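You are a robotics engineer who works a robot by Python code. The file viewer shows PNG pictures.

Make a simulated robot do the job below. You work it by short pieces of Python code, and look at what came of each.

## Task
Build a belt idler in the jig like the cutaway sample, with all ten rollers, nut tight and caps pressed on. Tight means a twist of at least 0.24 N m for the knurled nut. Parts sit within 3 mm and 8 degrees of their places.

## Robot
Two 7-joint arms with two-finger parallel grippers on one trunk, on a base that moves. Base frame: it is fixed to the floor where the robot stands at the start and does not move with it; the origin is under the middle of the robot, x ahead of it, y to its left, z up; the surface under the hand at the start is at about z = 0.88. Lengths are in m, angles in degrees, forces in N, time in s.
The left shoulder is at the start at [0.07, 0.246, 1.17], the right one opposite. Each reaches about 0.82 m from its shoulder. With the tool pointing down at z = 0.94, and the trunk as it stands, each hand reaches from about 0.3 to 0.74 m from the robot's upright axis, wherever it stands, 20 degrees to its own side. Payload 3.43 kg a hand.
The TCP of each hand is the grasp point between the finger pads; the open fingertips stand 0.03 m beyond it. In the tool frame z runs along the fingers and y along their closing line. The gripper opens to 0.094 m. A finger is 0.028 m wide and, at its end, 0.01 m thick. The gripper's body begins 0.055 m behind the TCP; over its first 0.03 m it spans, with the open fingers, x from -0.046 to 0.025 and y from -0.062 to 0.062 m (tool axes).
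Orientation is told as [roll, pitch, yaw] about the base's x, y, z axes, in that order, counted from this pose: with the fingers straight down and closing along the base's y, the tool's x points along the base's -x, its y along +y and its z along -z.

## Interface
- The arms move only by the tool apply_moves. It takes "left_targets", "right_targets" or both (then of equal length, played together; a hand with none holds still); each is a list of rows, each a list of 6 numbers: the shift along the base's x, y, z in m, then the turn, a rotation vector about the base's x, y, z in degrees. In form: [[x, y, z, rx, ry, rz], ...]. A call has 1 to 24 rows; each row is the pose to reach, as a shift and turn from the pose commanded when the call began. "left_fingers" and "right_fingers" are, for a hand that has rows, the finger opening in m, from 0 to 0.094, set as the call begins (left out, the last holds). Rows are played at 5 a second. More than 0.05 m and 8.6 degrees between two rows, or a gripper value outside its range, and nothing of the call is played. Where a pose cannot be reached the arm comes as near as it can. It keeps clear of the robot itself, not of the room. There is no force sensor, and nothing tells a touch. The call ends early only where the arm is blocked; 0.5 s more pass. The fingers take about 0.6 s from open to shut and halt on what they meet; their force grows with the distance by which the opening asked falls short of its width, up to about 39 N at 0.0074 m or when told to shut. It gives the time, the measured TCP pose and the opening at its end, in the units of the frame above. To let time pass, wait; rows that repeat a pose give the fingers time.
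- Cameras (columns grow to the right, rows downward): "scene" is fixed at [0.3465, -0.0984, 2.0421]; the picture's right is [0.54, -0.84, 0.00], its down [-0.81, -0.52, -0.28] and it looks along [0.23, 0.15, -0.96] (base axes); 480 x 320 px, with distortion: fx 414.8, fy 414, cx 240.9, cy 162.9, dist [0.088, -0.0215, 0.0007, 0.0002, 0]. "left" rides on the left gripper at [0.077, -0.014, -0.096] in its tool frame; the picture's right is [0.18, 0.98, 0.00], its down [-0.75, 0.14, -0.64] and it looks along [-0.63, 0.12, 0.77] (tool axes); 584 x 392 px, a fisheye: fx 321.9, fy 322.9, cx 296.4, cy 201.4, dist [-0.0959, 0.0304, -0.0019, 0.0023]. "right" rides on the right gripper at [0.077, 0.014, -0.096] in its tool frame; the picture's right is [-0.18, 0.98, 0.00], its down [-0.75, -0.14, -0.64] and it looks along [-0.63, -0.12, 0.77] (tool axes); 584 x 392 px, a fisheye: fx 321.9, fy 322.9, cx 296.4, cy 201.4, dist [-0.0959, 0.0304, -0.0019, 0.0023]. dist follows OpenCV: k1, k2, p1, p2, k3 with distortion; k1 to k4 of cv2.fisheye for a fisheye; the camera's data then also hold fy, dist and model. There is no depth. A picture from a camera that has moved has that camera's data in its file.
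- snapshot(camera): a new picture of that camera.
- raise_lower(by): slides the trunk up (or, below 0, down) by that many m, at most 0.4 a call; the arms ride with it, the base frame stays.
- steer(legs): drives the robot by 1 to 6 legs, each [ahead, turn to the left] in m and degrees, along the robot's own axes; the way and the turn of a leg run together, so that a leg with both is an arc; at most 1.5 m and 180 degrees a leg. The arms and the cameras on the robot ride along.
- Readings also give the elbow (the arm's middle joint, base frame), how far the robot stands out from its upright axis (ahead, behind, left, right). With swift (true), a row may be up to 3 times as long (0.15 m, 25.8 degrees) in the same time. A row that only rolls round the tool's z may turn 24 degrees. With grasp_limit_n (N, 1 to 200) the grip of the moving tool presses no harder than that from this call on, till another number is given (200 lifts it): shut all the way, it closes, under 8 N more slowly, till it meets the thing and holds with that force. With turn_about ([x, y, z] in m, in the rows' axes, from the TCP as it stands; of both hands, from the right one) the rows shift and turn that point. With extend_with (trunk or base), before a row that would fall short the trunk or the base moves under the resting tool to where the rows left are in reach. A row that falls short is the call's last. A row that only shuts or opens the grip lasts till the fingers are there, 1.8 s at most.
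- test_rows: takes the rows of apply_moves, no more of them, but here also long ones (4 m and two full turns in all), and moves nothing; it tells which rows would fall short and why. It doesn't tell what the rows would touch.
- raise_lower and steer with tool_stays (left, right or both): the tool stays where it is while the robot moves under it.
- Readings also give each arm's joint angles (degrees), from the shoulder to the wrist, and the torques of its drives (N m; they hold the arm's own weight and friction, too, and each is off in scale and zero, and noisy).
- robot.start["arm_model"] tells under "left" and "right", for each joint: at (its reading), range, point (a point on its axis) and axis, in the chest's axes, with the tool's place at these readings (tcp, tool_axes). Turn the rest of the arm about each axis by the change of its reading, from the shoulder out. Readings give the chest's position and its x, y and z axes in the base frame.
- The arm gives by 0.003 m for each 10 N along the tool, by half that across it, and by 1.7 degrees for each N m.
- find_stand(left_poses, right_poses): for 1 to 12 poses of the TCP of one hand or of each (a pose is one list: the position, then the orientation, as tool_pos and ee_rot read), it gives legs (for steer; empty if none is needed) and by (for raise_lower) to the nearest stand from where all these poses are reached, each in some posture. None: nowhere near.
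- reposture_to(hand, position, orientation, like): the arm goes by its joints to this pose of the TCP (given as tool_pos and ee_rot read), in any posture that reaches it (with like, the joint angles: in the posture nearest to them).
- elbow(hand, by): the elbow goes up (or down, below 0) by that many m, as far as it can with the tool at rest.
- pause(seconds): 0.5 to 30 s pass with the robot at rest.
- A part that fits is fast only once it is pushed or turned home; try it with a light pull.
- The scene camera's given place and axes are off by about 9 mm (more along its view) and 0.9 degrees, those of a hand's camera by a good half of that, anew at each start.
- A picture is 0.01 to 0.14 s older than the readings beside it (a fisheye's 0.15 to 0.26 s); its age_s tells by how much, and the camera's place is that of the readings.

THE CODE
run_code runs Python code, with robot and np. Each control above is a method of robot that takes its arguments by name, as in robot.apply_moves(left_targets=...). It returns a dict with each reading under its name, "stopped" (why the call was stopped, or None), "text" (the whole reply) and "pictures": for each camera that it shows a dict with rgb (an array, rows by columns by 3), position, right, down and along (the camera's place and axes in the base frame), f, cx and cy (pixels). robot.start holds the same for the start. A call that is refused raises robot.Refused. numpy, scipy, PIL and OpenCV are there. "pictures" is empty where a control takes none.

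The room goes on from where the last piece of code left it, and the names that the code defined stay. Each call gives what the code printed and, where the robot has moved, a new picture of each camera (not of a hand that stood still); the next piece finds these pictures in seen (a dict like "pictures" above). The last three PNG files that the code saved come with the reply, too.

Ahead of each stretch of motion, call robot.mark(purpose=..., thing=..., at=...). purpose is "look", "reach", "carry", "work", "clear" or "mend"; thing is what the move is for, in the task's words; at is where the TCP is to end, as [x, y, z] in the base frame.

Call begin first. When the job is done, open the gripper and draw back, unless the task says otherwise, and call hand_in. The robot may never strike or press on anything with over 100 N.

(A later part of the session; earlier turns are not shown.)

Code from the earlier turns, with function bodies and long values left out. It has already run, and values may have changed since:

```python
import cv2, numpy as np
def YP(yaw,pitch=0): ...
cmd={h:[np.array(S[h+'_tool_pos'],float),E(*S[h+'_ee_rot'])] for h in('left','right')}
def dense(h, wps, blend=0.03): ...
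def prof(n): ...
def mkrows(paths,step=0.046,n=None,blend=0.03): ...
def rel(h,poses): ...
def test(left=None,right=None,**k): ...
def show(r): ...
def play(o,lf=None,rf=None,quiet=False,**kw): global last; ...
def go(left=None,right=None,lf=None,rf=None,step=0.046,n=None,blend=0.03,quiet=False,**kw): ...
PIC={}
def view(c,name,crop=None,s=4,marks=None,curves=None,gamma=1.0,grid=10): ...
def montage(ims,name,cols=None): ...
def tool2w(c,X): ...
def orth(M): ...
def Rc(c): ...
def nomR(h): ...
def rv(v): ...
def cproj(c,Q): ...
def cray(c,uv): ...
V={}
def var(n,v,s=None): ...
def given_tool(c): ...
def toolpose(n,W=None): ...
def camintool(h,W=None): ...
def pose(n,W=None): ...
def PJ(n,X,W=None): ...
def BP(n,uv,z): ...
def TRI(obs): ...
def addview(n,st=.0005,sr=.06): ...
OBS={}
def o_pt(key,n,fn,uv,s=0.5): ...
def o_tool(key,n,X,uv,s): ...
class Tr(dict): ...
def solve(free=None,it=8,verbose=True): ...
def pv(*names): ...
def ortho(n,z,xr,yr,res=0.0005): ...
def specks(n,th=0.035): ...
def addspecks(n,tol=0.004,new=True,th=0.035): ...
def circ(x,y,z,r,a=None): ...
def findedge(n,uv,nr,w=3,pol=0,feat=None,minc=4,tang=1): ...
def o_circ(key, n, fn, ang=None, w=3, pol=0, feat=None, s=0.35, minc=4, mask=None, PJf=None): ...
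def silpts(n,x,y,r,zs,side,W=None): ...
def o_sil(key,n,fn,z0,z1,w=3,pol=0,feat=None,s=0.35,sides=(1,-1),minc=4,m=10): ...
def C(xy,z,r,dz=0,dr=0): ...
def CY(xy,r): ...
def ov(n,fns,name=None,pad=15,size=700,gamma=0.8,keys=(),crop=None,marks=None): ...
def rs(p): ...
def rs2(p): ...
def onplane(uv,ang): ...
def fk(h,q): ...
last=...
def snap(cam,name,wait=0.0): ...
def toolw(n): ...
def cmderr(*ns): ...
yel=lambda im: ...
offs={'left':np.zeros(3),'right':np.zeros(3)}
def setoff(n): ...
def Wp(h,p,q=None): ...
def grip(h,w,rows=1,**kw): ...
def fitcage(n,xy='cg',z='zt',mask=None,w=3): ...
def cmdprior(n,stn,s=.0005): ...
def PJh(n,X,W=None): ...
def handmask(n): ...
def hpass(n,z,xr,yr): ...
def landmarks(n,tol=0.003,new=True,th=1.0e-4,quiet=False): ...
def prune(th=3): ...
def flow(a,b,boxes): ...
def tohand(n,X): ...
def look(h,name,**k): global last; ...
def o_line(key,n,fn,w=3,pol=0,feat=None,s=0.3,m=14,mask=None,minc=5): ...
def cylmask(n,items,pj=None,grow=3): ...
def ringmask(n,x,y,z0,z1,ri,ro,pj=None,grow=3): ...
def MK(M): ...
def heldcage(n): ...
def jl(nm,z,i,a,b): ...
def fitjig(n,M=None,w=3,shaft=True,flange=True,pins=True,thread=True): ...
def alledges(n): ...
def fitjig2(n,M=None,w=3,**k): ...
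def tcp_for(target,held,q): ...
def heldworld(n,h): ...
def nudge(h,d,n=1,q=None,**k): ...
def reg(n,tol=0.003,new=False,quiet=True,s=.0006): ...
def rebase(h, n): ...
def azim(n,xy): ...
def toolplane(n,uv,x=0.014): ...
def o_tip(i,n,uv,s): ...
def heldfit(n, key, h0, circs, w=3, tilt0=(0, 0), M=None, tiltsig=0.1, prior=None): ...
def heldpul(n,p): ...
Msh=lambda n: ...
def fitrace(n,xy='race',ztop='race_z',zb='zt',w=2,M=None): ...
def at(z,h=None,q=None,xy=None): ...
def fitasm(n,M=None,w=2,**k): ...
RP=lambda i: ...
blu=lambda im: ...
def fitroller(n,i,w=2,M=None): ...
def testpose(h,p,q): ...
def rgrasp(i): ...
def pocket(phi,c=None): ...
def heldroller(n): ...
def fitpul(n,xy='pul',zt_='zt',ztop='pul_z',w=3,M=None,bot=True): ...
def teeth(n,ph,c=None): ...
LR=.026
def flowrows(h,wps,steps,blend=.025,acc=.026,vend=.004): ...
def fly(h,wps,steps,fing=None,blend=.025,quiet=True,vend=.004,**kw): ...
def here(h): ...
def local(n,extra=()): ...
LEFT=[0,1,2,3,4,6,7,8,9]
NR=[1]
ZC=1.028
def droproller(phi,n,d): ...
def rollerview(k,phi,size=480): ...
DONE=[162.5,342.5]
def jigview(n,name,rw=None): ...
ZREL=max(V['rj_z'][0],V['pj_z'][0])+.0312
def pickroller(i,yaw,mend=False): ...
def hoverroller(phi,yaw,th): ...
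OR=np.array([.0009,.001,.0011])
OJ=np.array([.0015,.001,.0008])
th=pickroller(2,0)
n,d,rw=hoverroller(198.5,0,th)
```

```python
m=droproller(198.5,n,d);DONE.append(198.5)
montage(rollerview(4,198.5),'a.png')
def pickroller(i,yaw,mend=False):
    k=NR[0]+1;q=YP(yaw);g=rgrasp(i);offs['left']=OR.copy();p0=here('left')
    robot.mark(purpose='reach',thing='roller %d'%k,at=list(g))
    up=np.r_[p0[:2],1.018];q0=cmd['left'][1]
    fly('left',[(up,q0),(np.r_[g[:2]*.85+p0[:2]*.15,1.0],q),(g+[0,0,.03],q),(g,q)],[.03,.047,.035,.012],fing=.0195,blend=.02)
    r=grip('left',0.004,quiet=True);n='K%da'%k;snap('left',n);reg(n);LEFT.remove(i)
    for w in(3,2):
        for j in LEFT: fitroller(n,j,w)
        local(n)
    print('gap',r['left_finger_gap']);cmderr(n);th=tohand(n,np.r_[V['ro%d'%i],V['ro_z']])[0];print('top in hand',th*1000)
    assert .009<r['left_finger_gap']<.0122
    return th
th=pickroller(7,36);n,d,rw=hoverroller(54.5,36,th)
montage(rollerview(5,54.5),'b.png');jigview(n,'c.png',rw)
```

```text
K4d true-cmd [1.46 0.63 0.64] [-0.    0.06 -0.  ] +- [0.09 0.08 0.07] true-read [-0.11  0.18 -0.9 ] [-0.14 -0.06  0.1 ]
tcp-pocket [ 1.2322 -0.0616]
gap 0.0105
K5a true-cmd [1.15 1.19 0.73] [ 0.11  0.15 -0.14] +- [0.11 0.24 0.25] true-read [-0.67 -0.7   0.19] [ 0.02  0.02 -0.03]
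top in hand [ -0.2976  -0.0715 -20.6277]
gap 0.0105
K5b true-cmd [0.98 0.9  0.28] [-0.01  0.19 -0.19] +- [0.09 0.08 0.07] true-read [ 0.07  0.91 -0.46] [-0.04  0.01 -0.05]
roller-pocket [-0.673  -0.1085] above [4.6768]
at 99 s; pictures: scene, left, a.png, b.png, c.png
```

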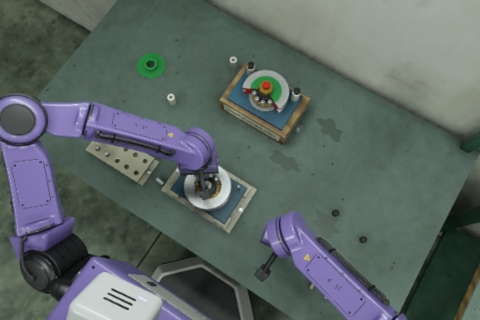

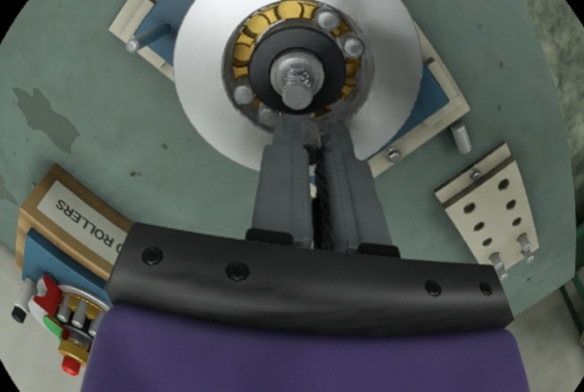

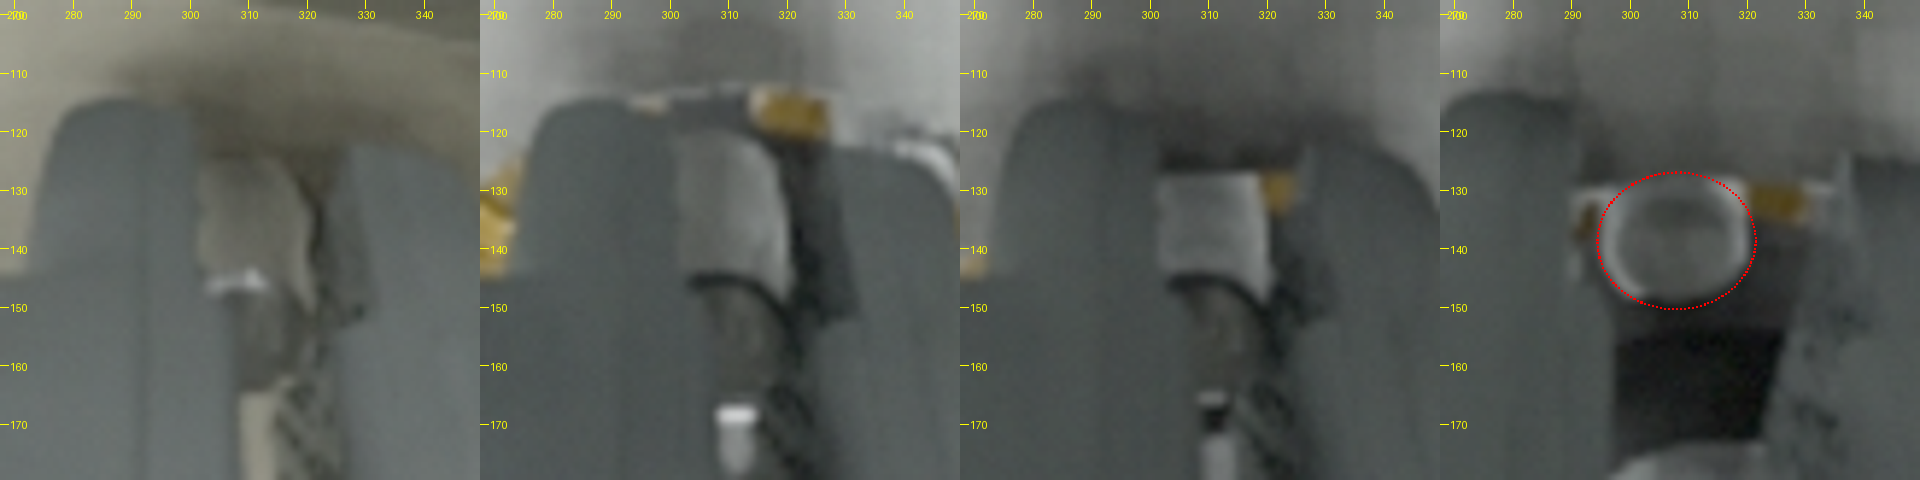

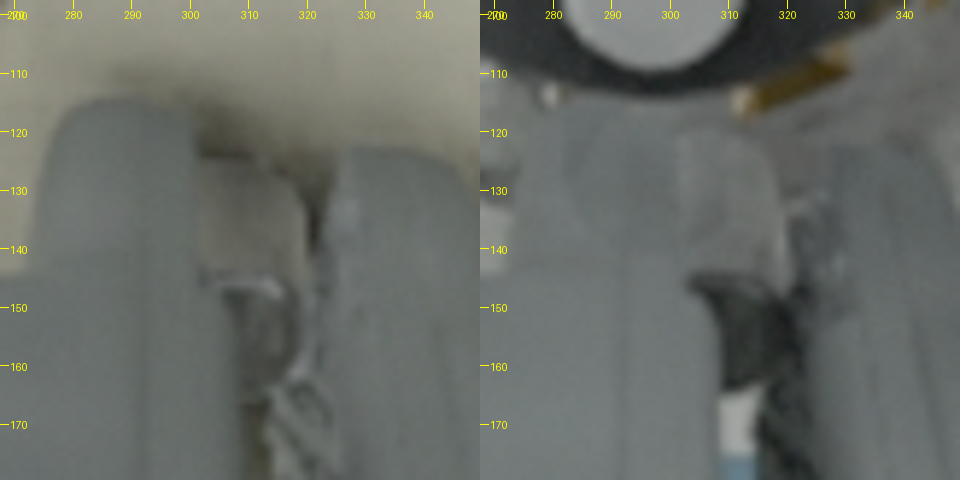

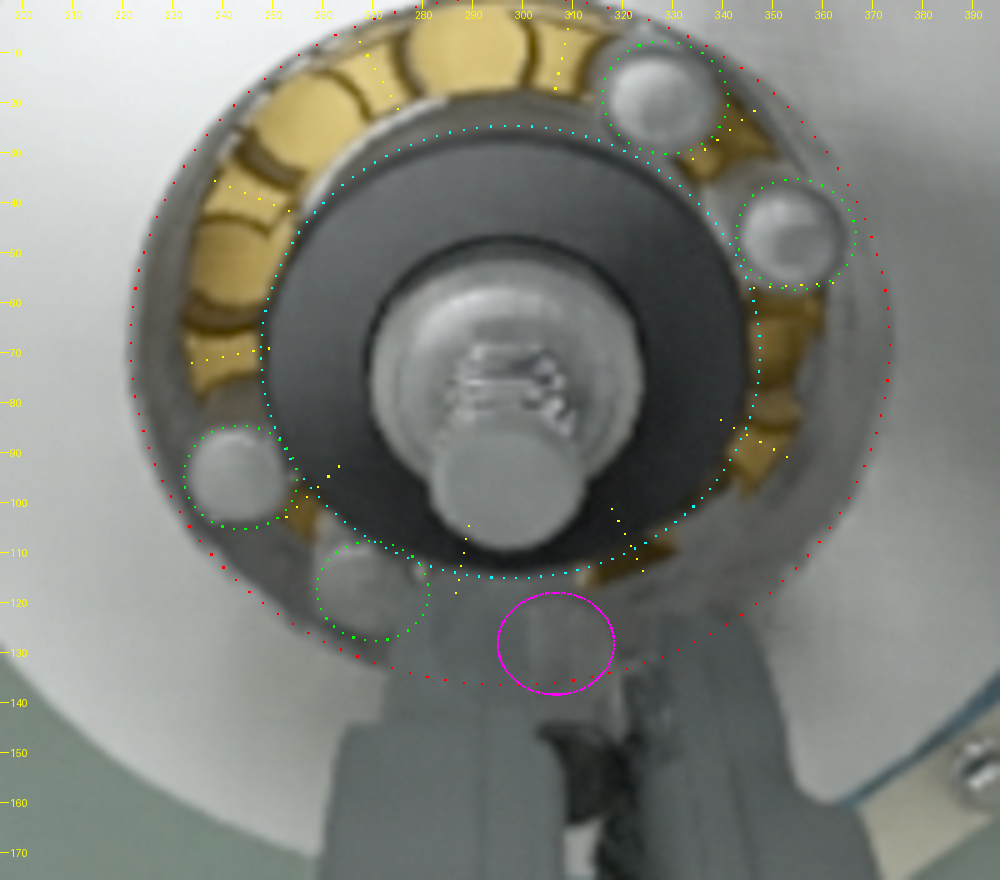

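```python
m=droproller(54.5,n,d*.7);DONE.append(54.5)
A=rollerview(5,54.5,400)
th=pickroller(3,36);n,d,rw=hoverroller(234.5,36,th)
assert np.abs(d).max()<.0016
m=droproller(234.5,n,d*.7);DONE.append(234.5)
montage(A+rollerview(6,234.5,400),'a.png',4)
```

```text
K5d true-cmd [1.48 1.23 0.51] [-0.03  0.22 -0.19] +- [0.07 0.07 0.07] true-read [-0.1  -0.83 -0.44] [-0.08 -0.    0.05]
tcp-pocket [0.689  0.4854]
gap 0.0104
K6a true-cmd [1.27 0.84 0.42] [ 0.04  0.24 -0.17] +- [0.27 0.28 0.3 ] true-read [-0.26  0.21 -0.43] [-0.05 -0.08  0.03]
top in hand [ -0.1493   0.2834 -20.318 ]
gap 0.0104
K6b true-cmd [1.5  1.05 0.42] [ 0.07  0.15 -0.15] +- [0.08 0.09 0.09] true-read [ 0.37  0.62 -0.57] [ 0.13 -0.03 -0.06]
roller-pocket [-0.1176  0.114 ] above [4.8101]
K6d true-cmd [1.51 0.68 0.35] [ 0.03  0.16 -0.15] +- [0.08 0.09 0.1 ] true-read [ 0.91  0.97 -0.05] [0.16 0.03 0.03]
tcp-pocket [ 0.2093 -0.3126]
at 111 s; pictures: scene, left, a.png
```

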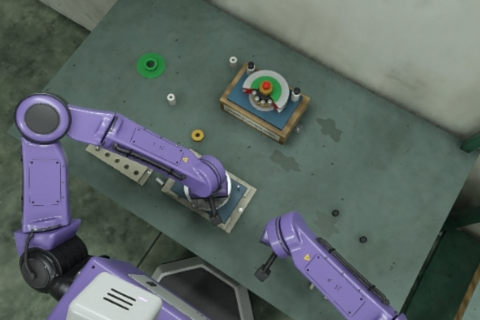

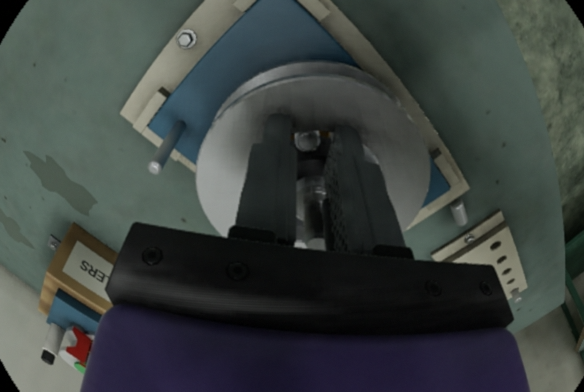

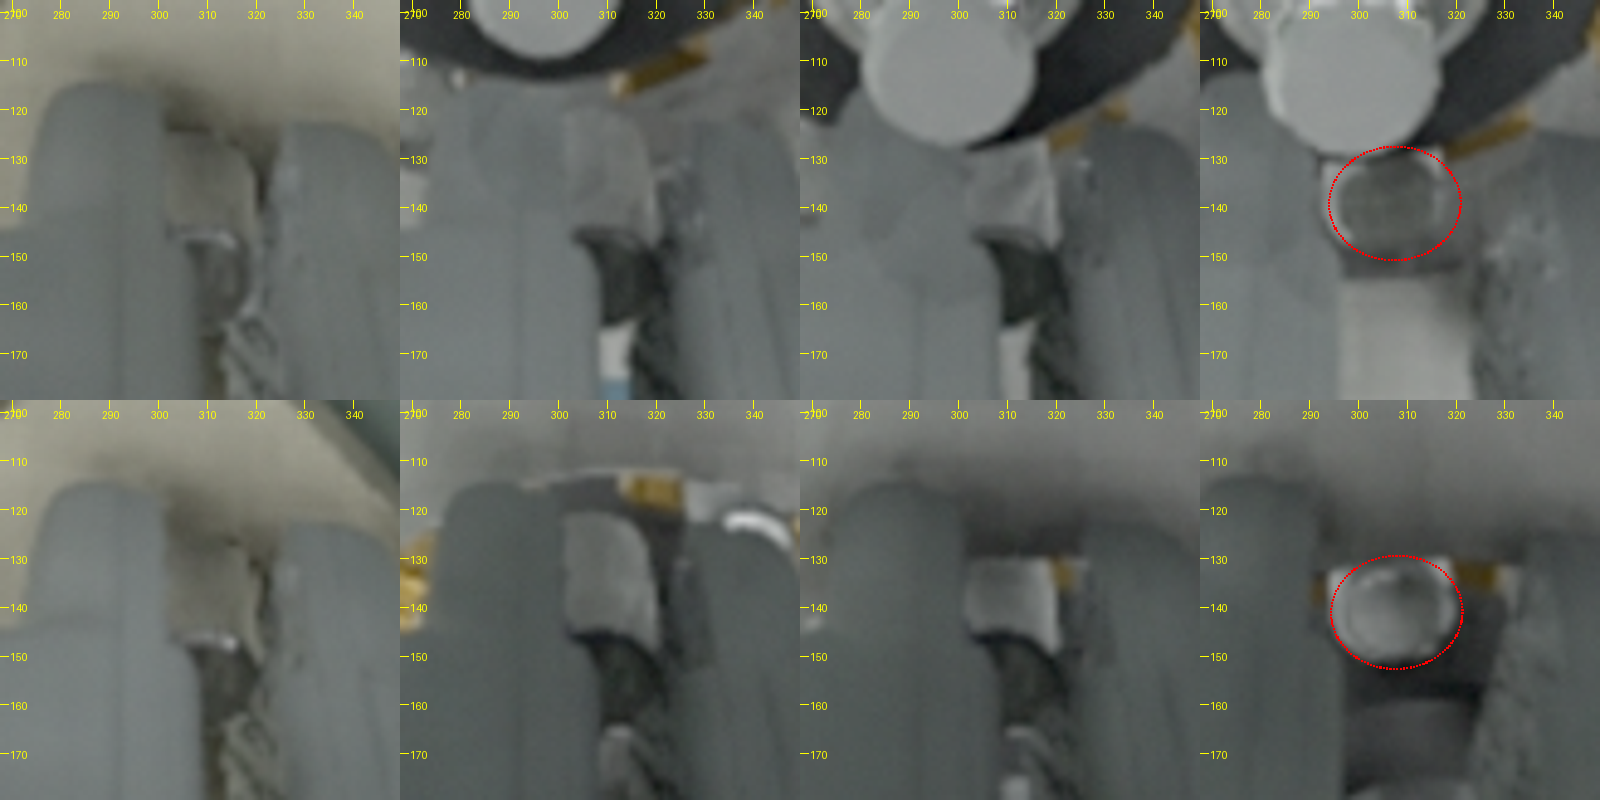

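```python
th=pickroller(8,-36);n,d,rw=hoverroller(126.5,-36,th)
assert np.abs(d).max()<.0016
m=droproller(126.5,n,d*.7);DONE.append(126.5)
A=rollerview(7,126.5,400)
th=pickroller(4,-36);n,d,rw=hoverroller(306.5,-36,th)
montage(A+rollerview(8,306.5,400),'a.png',4);jigview(n,'b.png',rw)
```

```text
gap 0.0109
K7a true-cmd [ 1.55  0.5  -0.07] [ 0.01  0.14 -0.05] +- [0.1  0.08 0.18] true-read [-0.05 -1.26 -0.77] [-0.1  -0.02 -0.02]
top in hand [ -0.7786   0.049  -19.8306]
gap 0.0109
K7b true-cmd [1.77 0.58 1.29] [ 0.09  0.02 -0.05] +- [0.09 0.09 0.1 ] true-read [ 0.44 -0.4   1.02] [-0.08 -0.    0.03]
roller-pocket [ 0.2585 -0.3468] above [5.6876]
K7d true-cmd [1.21 0.89 1.21] [0.04 0.03 0.  ] +- [0.09 0.08 0.1 ] true-read [-0.06 -0.2  -1.17] [-0.14 -0.    0.14]
tcp-pocket [ 0.155  -0.3207]
gap 0.0103
K8a true-cmd [1.11 1.01 1.01] [ 0.05  0.05 -0.03] +- [0.28 0.43 0.38] true-read [ 0.12 -0.57 -0.43] [-0.03 -0.01  0.07]
top in hand [ -0.1355  -0.1394 -20.9091]
gap 0.0102
K8b true-cmd [1.3  0.27 1.24] [ 0.08  0.1  -0.05] +- [0.11 0.08 0.08] true-read [ 0.86  0.65 -0.64] [-0.09  0.06  0.02]
roller-pocket [-0.2813 -0.6656] above [5.6297]
at 130 s; pictures: scene, left, a.png, b.png
```

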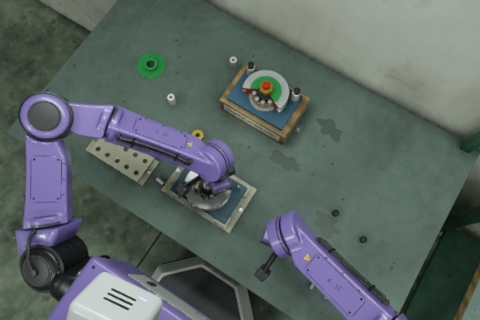

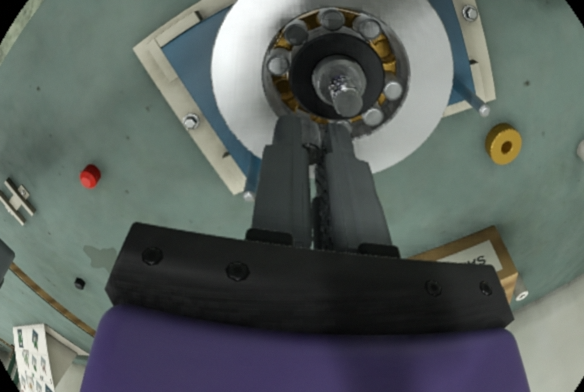

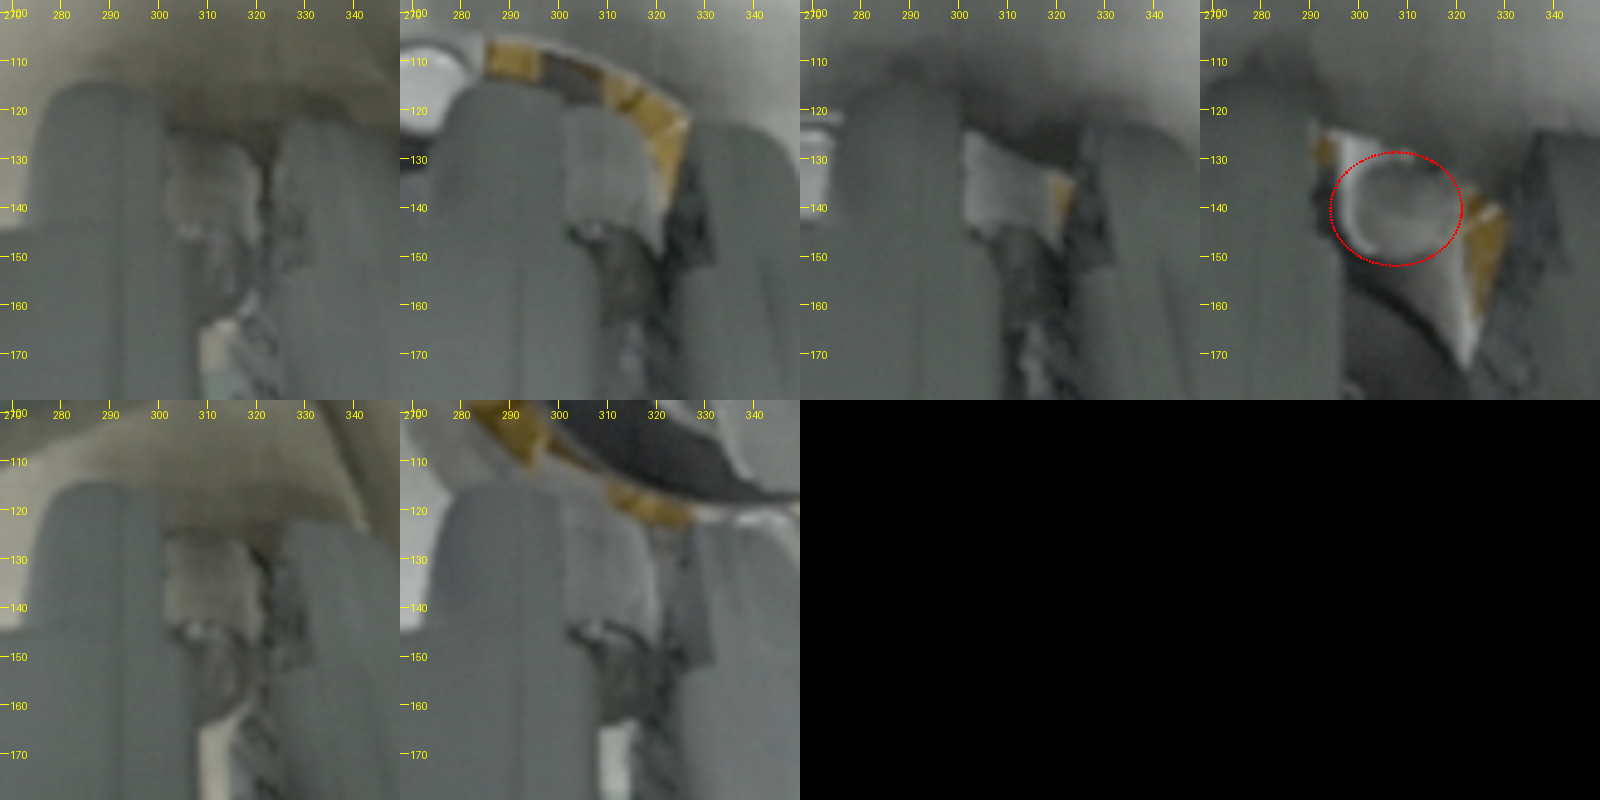

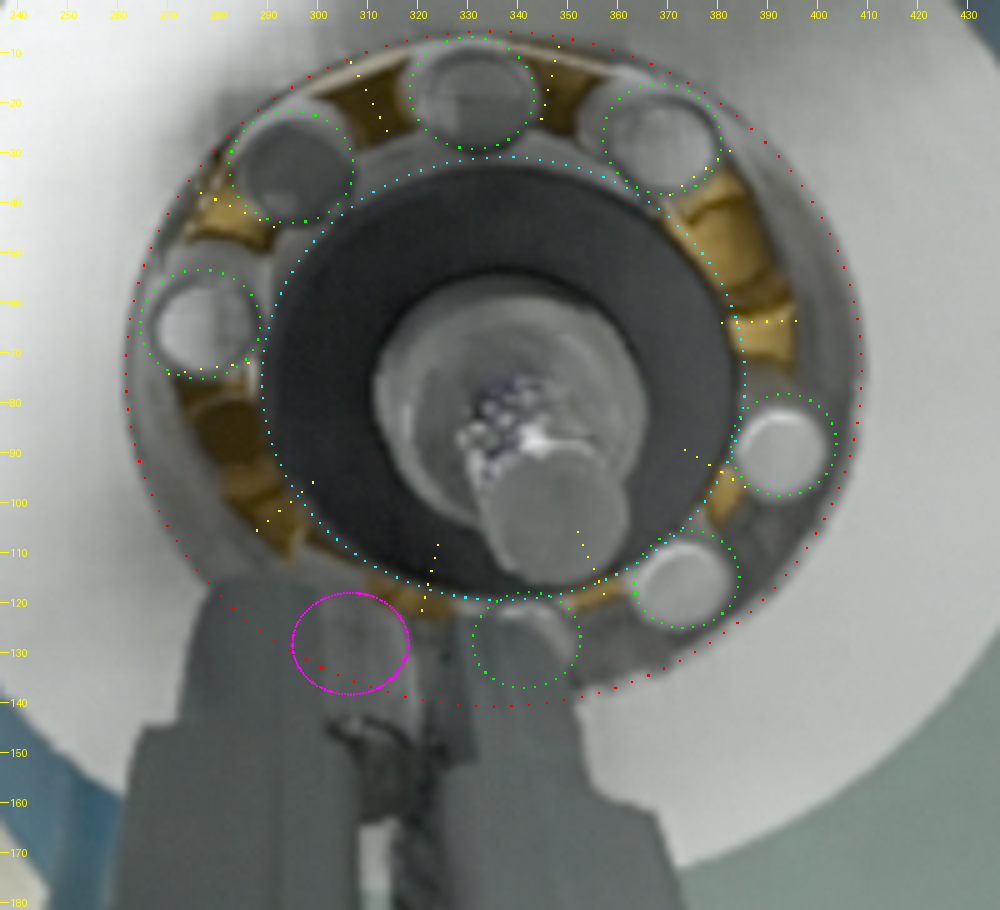

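```python
PH=17.7
d=pocket(305.7)-rw[:2]
m=droproller(305.7,n,d*.7);DONE.append(305.7)
A=rollerview(8,305.7,400)
OR=np.array([.0012,.0009,.0006])
th=pickroller(9,-72);n,d,rw=hoverroller(269.7,-72,th)
montage(A+rollerview(9,269.7,400),'a.png',4);jigview(n,'b.png',rw)
```

```text
K8d true-cmd [2.06 1.11 1.08] [ 0.02  0.06 -0.05] +- [0.08 0.07 0.07] true-read [ 1.88  1.62 -0.89] [0.01 0.07 0.01]
tcp-pocket [0.9671 0.5698]
gap 0.0102
K9a true-cmd [0.69 0.66 0.73] [-0.07 -0.31 -0.27] +- [0.28 0.21 0.29] true-read [-0.66  0.94  0.07] [0.03 0.11 0.02]
top in hand [ -0.1361   0.4572 -21.135 ]
gap 0.0106
K9b true-cmd [1.13 0.08 0.91] [ 0.01 -0.09 -0.21] +- [0.09 0.1  0.11] true-read [ 1.23 -0.23  0.21] [-0.02 -0.01  0.03]
roller-pocket [-0.2951 -0.9087] above [5.3078]
at 140 s; pictures: scene, left, a.png, b.png
```

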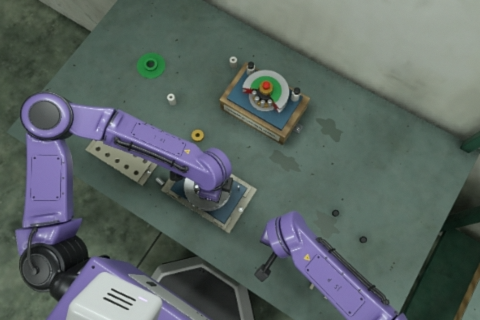

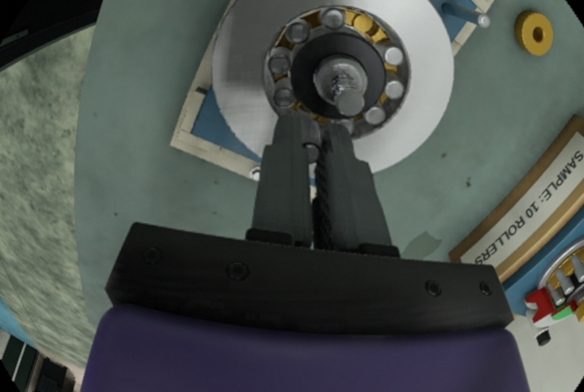

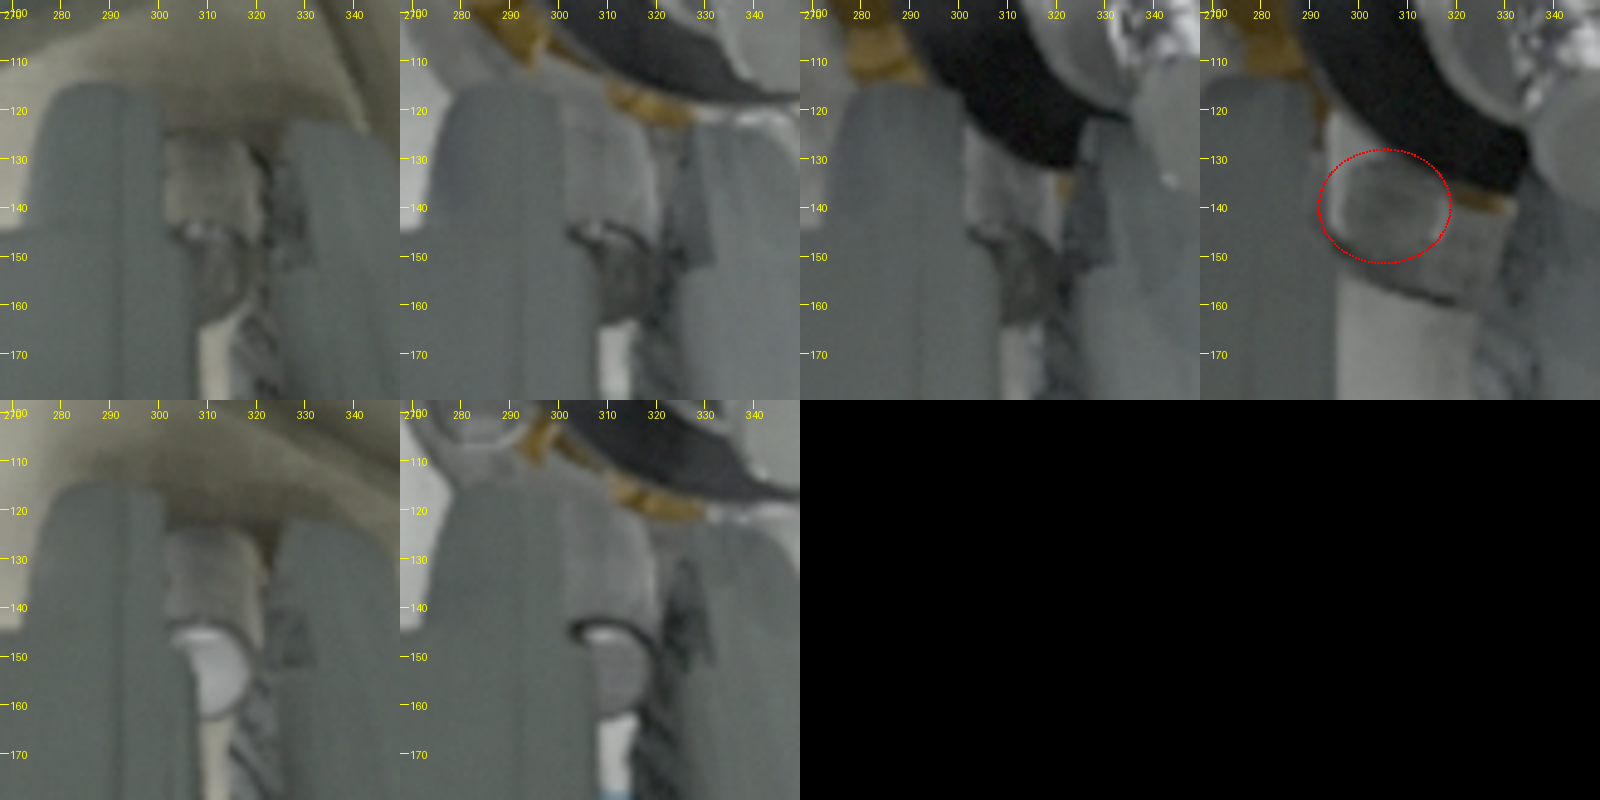

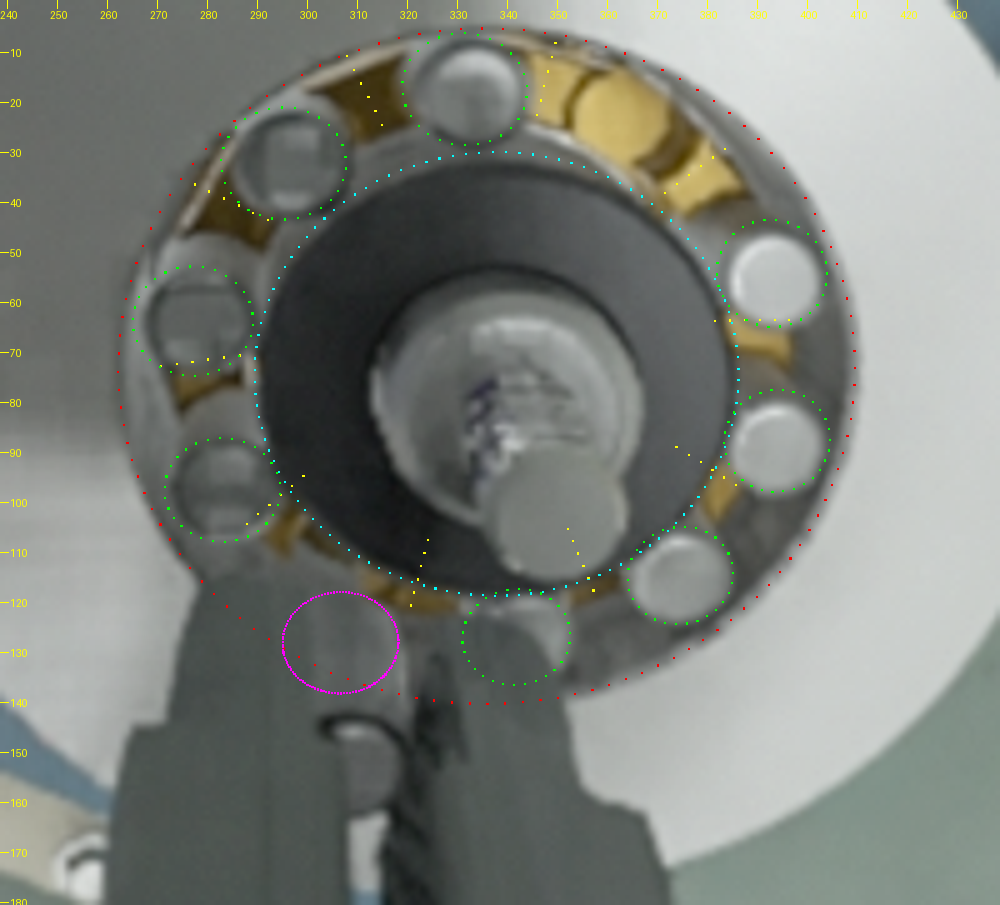

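```python
m=droproller(269.7,n,d*.5);DONE.append(269.7)
montage(rollerview(9,269.7,400),'a.png',4)
var('fr',[.453,.254,np.radians(80)])
def lying(W,s,a):
    c=np.r_[W['fr'][:2],W['zt'][0]+.006];t=W['fr'][2];ax=np.array([np.cos(t),np.sin(t),0]);sd=np.array([-ax[1],ax[0],0])
    a=np.radians(np.atleast_1d(a))[:,None];return c+s*ax+.006*(np.cos(a)*sd+np.sin(a)*np.array([0,0,1.]))
def frview(n,size=600):
    cur=[PJ(n,lying(V,s,np.arange(0,360,10.))) for s in(-.013,.013)];A=np.vstack(cur);c=A.mean(0);h=max(np.ptp(A,axis=0))*.5+10
    return view(PIC[n],None,(c[0]-h,c[1]-h,c[0]+h,c[1]+h),size/2/h,curves=cur,gamma=.7)
vis=[n for n in PIC if n.startswith('K') and int(n[1])>=4 and 'v_'+n in V and (lambda p:20<p[0]<564 and 15<p[1]<230 and not handmask(n)[int(p[1]),int(p[0])])(PJ(n,np.r_[V['fr'][:2],.886])[0])]
print(vis)
montage([frview(n,450) for n in vis[:8]],'b.png',4)
```

```text
K9d true-cmd [1.69 0.21 0.97] [ 0.07 -0.1  -0.17] +- [0.08 0.08 0.1 ] true-read [-0.65 -0.58 -0.33] [0.02 0.1  0.07]
tcp-pocket [ 0.3768 -0.4665]
['K4a', 'K4b', 'K4d', 'K5b', 'K5d', 'K6b', 'K6d', 'K7a']
at 142 s; pictures: scene, left, a.png, b.png
```

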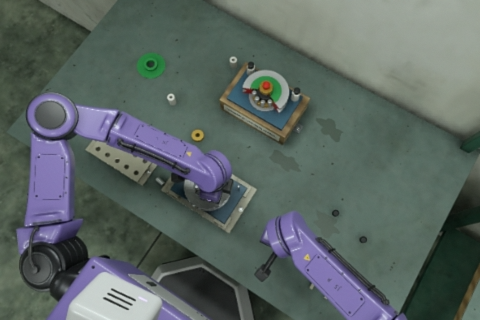

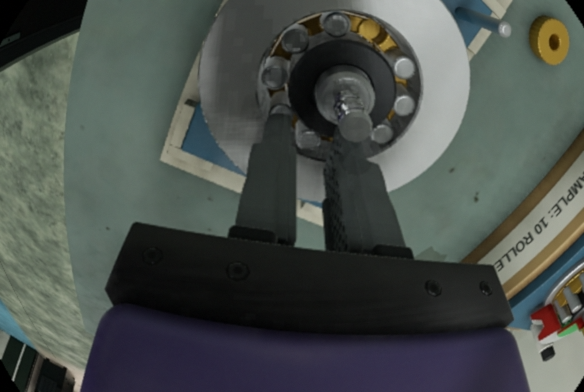

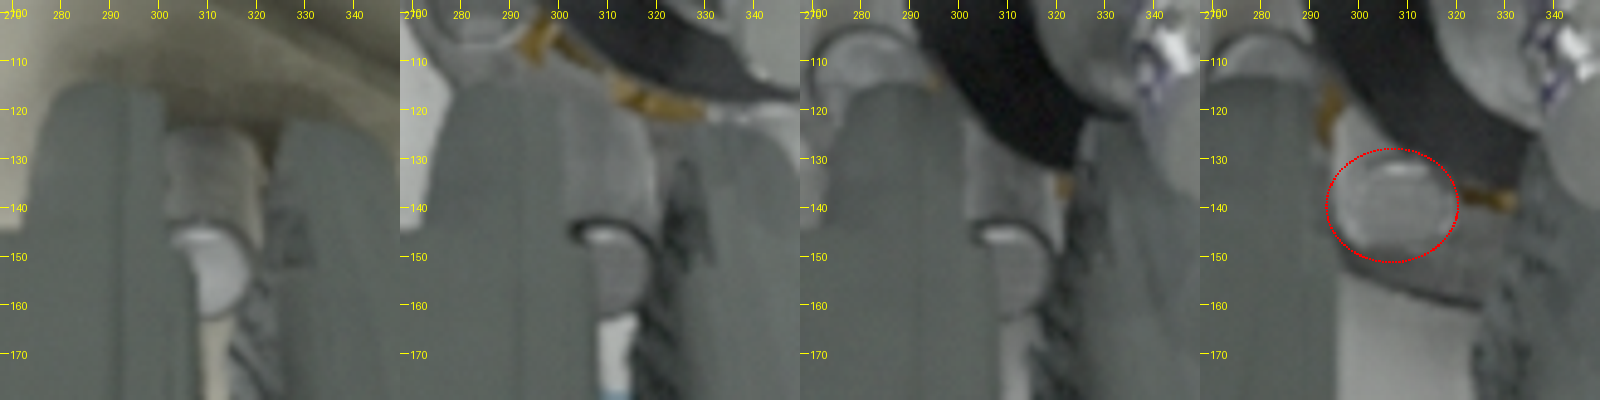

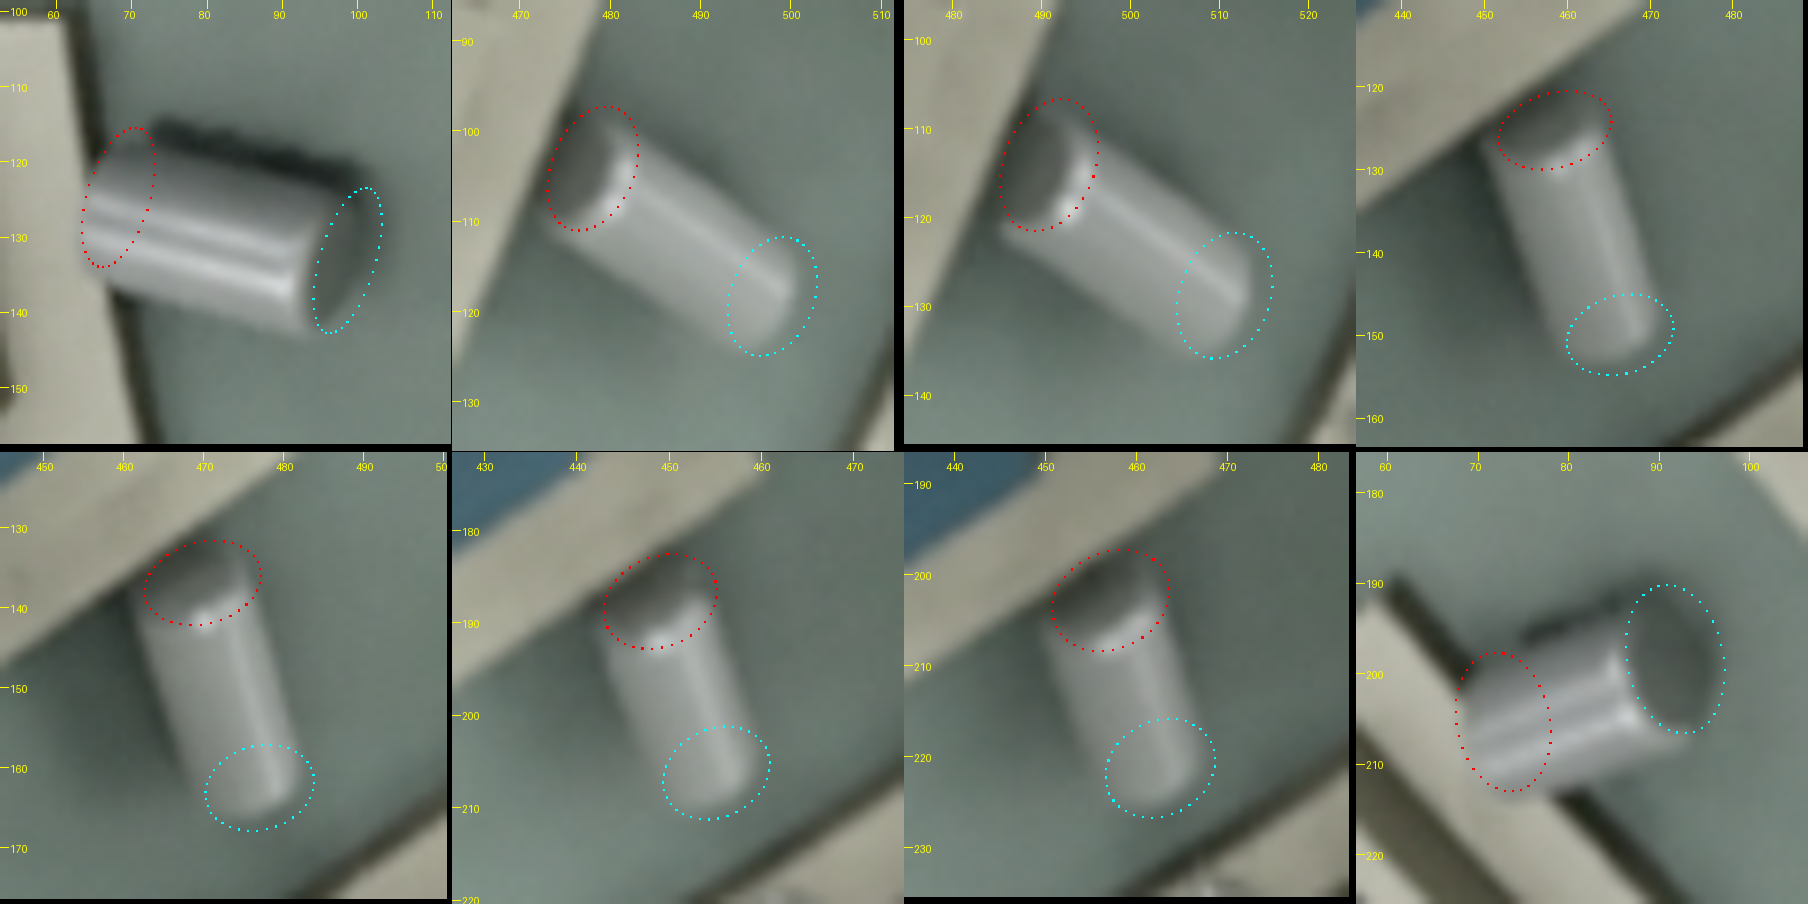

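```python
var('frL',.026)
def fr_sil(n,side):
    def fn(W):
        c=np.r_[W['fr'][:2],W['zt'][0]+.006];t=W['fr'][2];ax=np.array([np.cos(t),np.sin(t),0]);o=pose(n,W)[0]
        d=c-o;d-=ax*(d@ax);D=np.linalg.norm(d);d/=D;p=c-d*.006**2/D+side*.006*np.cross(ax,d)
        return p-.008*ax,p+.008*ax
    return fn
def fr_end(sg):
    return lambda W:np.r_[W['fr'][:2]+sg*W['frL'][0]/2*np.array([np.cos(W['fr'][2]),np.sin(W['fr'][2])]),W['zt'][0]+.006]
for n in('K4b','K4d','K5b','K5d','K6b','K6d'):
    for s in(1,-1): o_line('frs%d'%s,n,fr_sil(n,s),w=2.5,m=7,minc=2)
for n,sg,uv in(('K4a',1,(98.3,133.8)),('K7a',1,(91.8,198.6)),('K4b',-1,(476.4,104.3)),('K4d',-1,(489.4,114.2)),('K5d',-1,(468.3,136.3)),('K6d',-1,(456.3,202))): o_pt('fre',n,fr_end(sg),uv,.7)
solve(['fr','frL'],verbose=False);print(V['fr'][:2],np.degrees(V['fr'][2]),V['frL'])
montage([frview(n,450) for n in('K4a','K4b','K5d','K7a')],'a.png',4)
def frpose():
    t=np.degrees(V['fr'][2]);q=YP(t,48);corner=fr_end(1)(V)-.0052*np.array([np.cos(V['fr'][2]),np.sin(V['fr'][2]),0]);corner[2]=V['zt'][0]+.0008
    return corner-q.apply([.014,0,-.03]),q
g,qf=frpose();print(g)
offs['left']=np.array([.0012,.0009,.0007]);p0=here('left')
test(left=[Wp('left',np.r_[p0[:2],1.03],cmd['left'][1]),Wp('left',(0.47,0.22,1.03),YP(20,15)),Wp('left',g+[0,0,.06],qf),Wp('left',g,qf)])
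for yaw,xy in((80,(0.56,0.45)),(60,(0.6,0.45)),(40,(0.62,0.47))):
    print(yaw,testpose('left',(xy[0],xy[1],0.915),YP(yaw,-42))[:300])
```

```text
[0.4541 0.2529] 80.7896008732707 [0.0267]
[0.4574 0.2737 0.9117]
25 rows: every row is in reach
80 every row is in reach
60 every row is in reach
40 every row is in reach
at 142 s; pictures: scene, a.png
```

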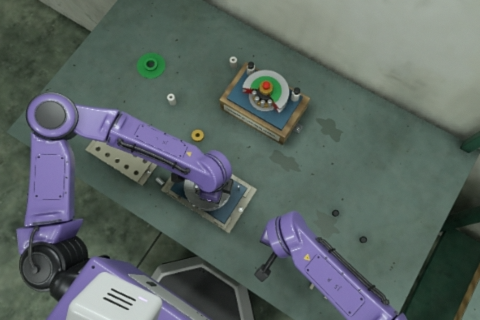

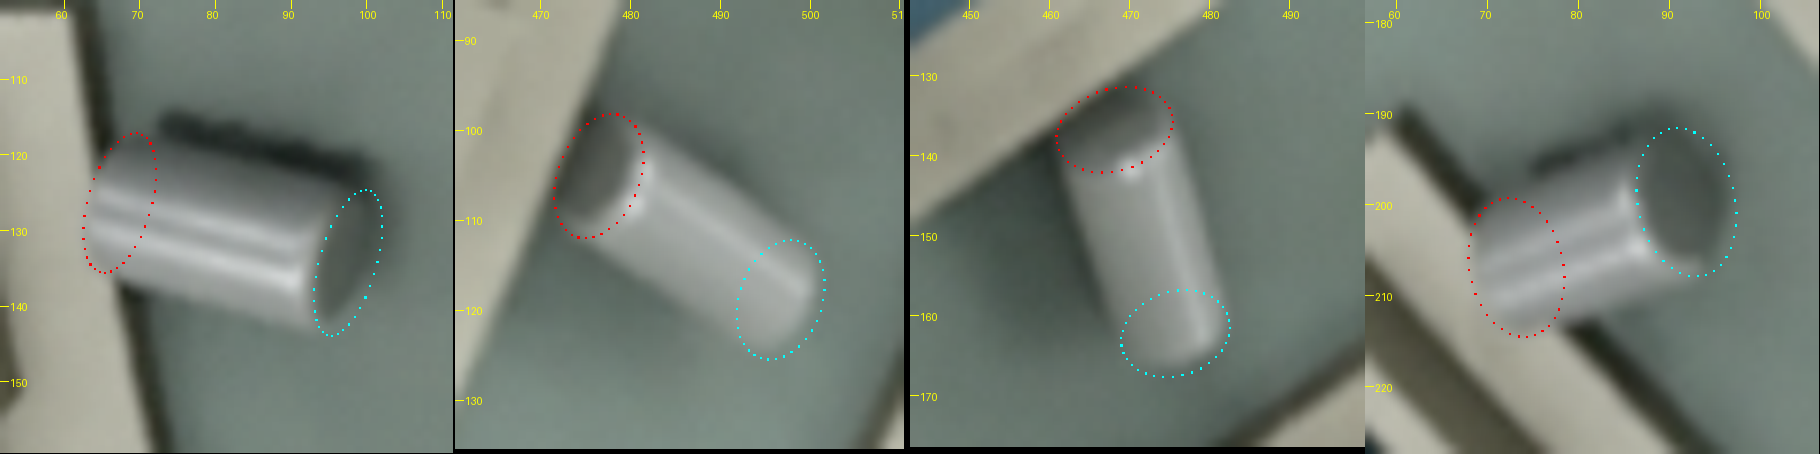

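```python
robot.mark(purpose='mend',thing='fallen roller',at=list(g))
fly('left',[(np.r_[p0[:2],1.03],cmd['left'][1]),((0.47,0.22,1.03),YP(20,15)),(g+[0,0,.06],qf),(g+[0,0,.018],qf)],[.03,.047,.047,.02],fing=.024,blend=.02,quiet=False)
look('left','F1',new=True)
for w in(3,2): fitasm('F1',None,w);local('F1')
cmderr('F1')
view(PIC['F1'],'a.png',None,3,marks=alledges('F1'),curves=[PJ('F1',lying(V,s,np.arange(0,360,10.))) for s in(-.0133,.0133)],gamma=.7)
```

```text
left [0.4586 0.2744 0.93  ] [-0.2, 48.1, 80.4] gap 0.0235 err [2.3612 1.573  0.9604] J [141.4, 100.6, 21.4, 120.2, -33.0, -83.3, 117.0]
right [ 0.4684 -0.1263  1.0389] [0.0, -0.2, 8.1] gap 0.0602 err [ 0.8689 -0.767  -0.292 ] J [132.4, 44.4, 59.1, 130.7, 88.1, 86.6, -138.7]
t 148.3 stopped None chest [0.1096, 0.0011, 1.1768]
F1 true-cmd [1.41 1.57 0.35] [-0.11 -0.05 -0.32] +- [0.1  0.11 0.15] true-read [-1.09 -0.1   0.02] [ 0.01 -0.   -0.1 ]
at 149 s; pictures: scene, left, a.png
```

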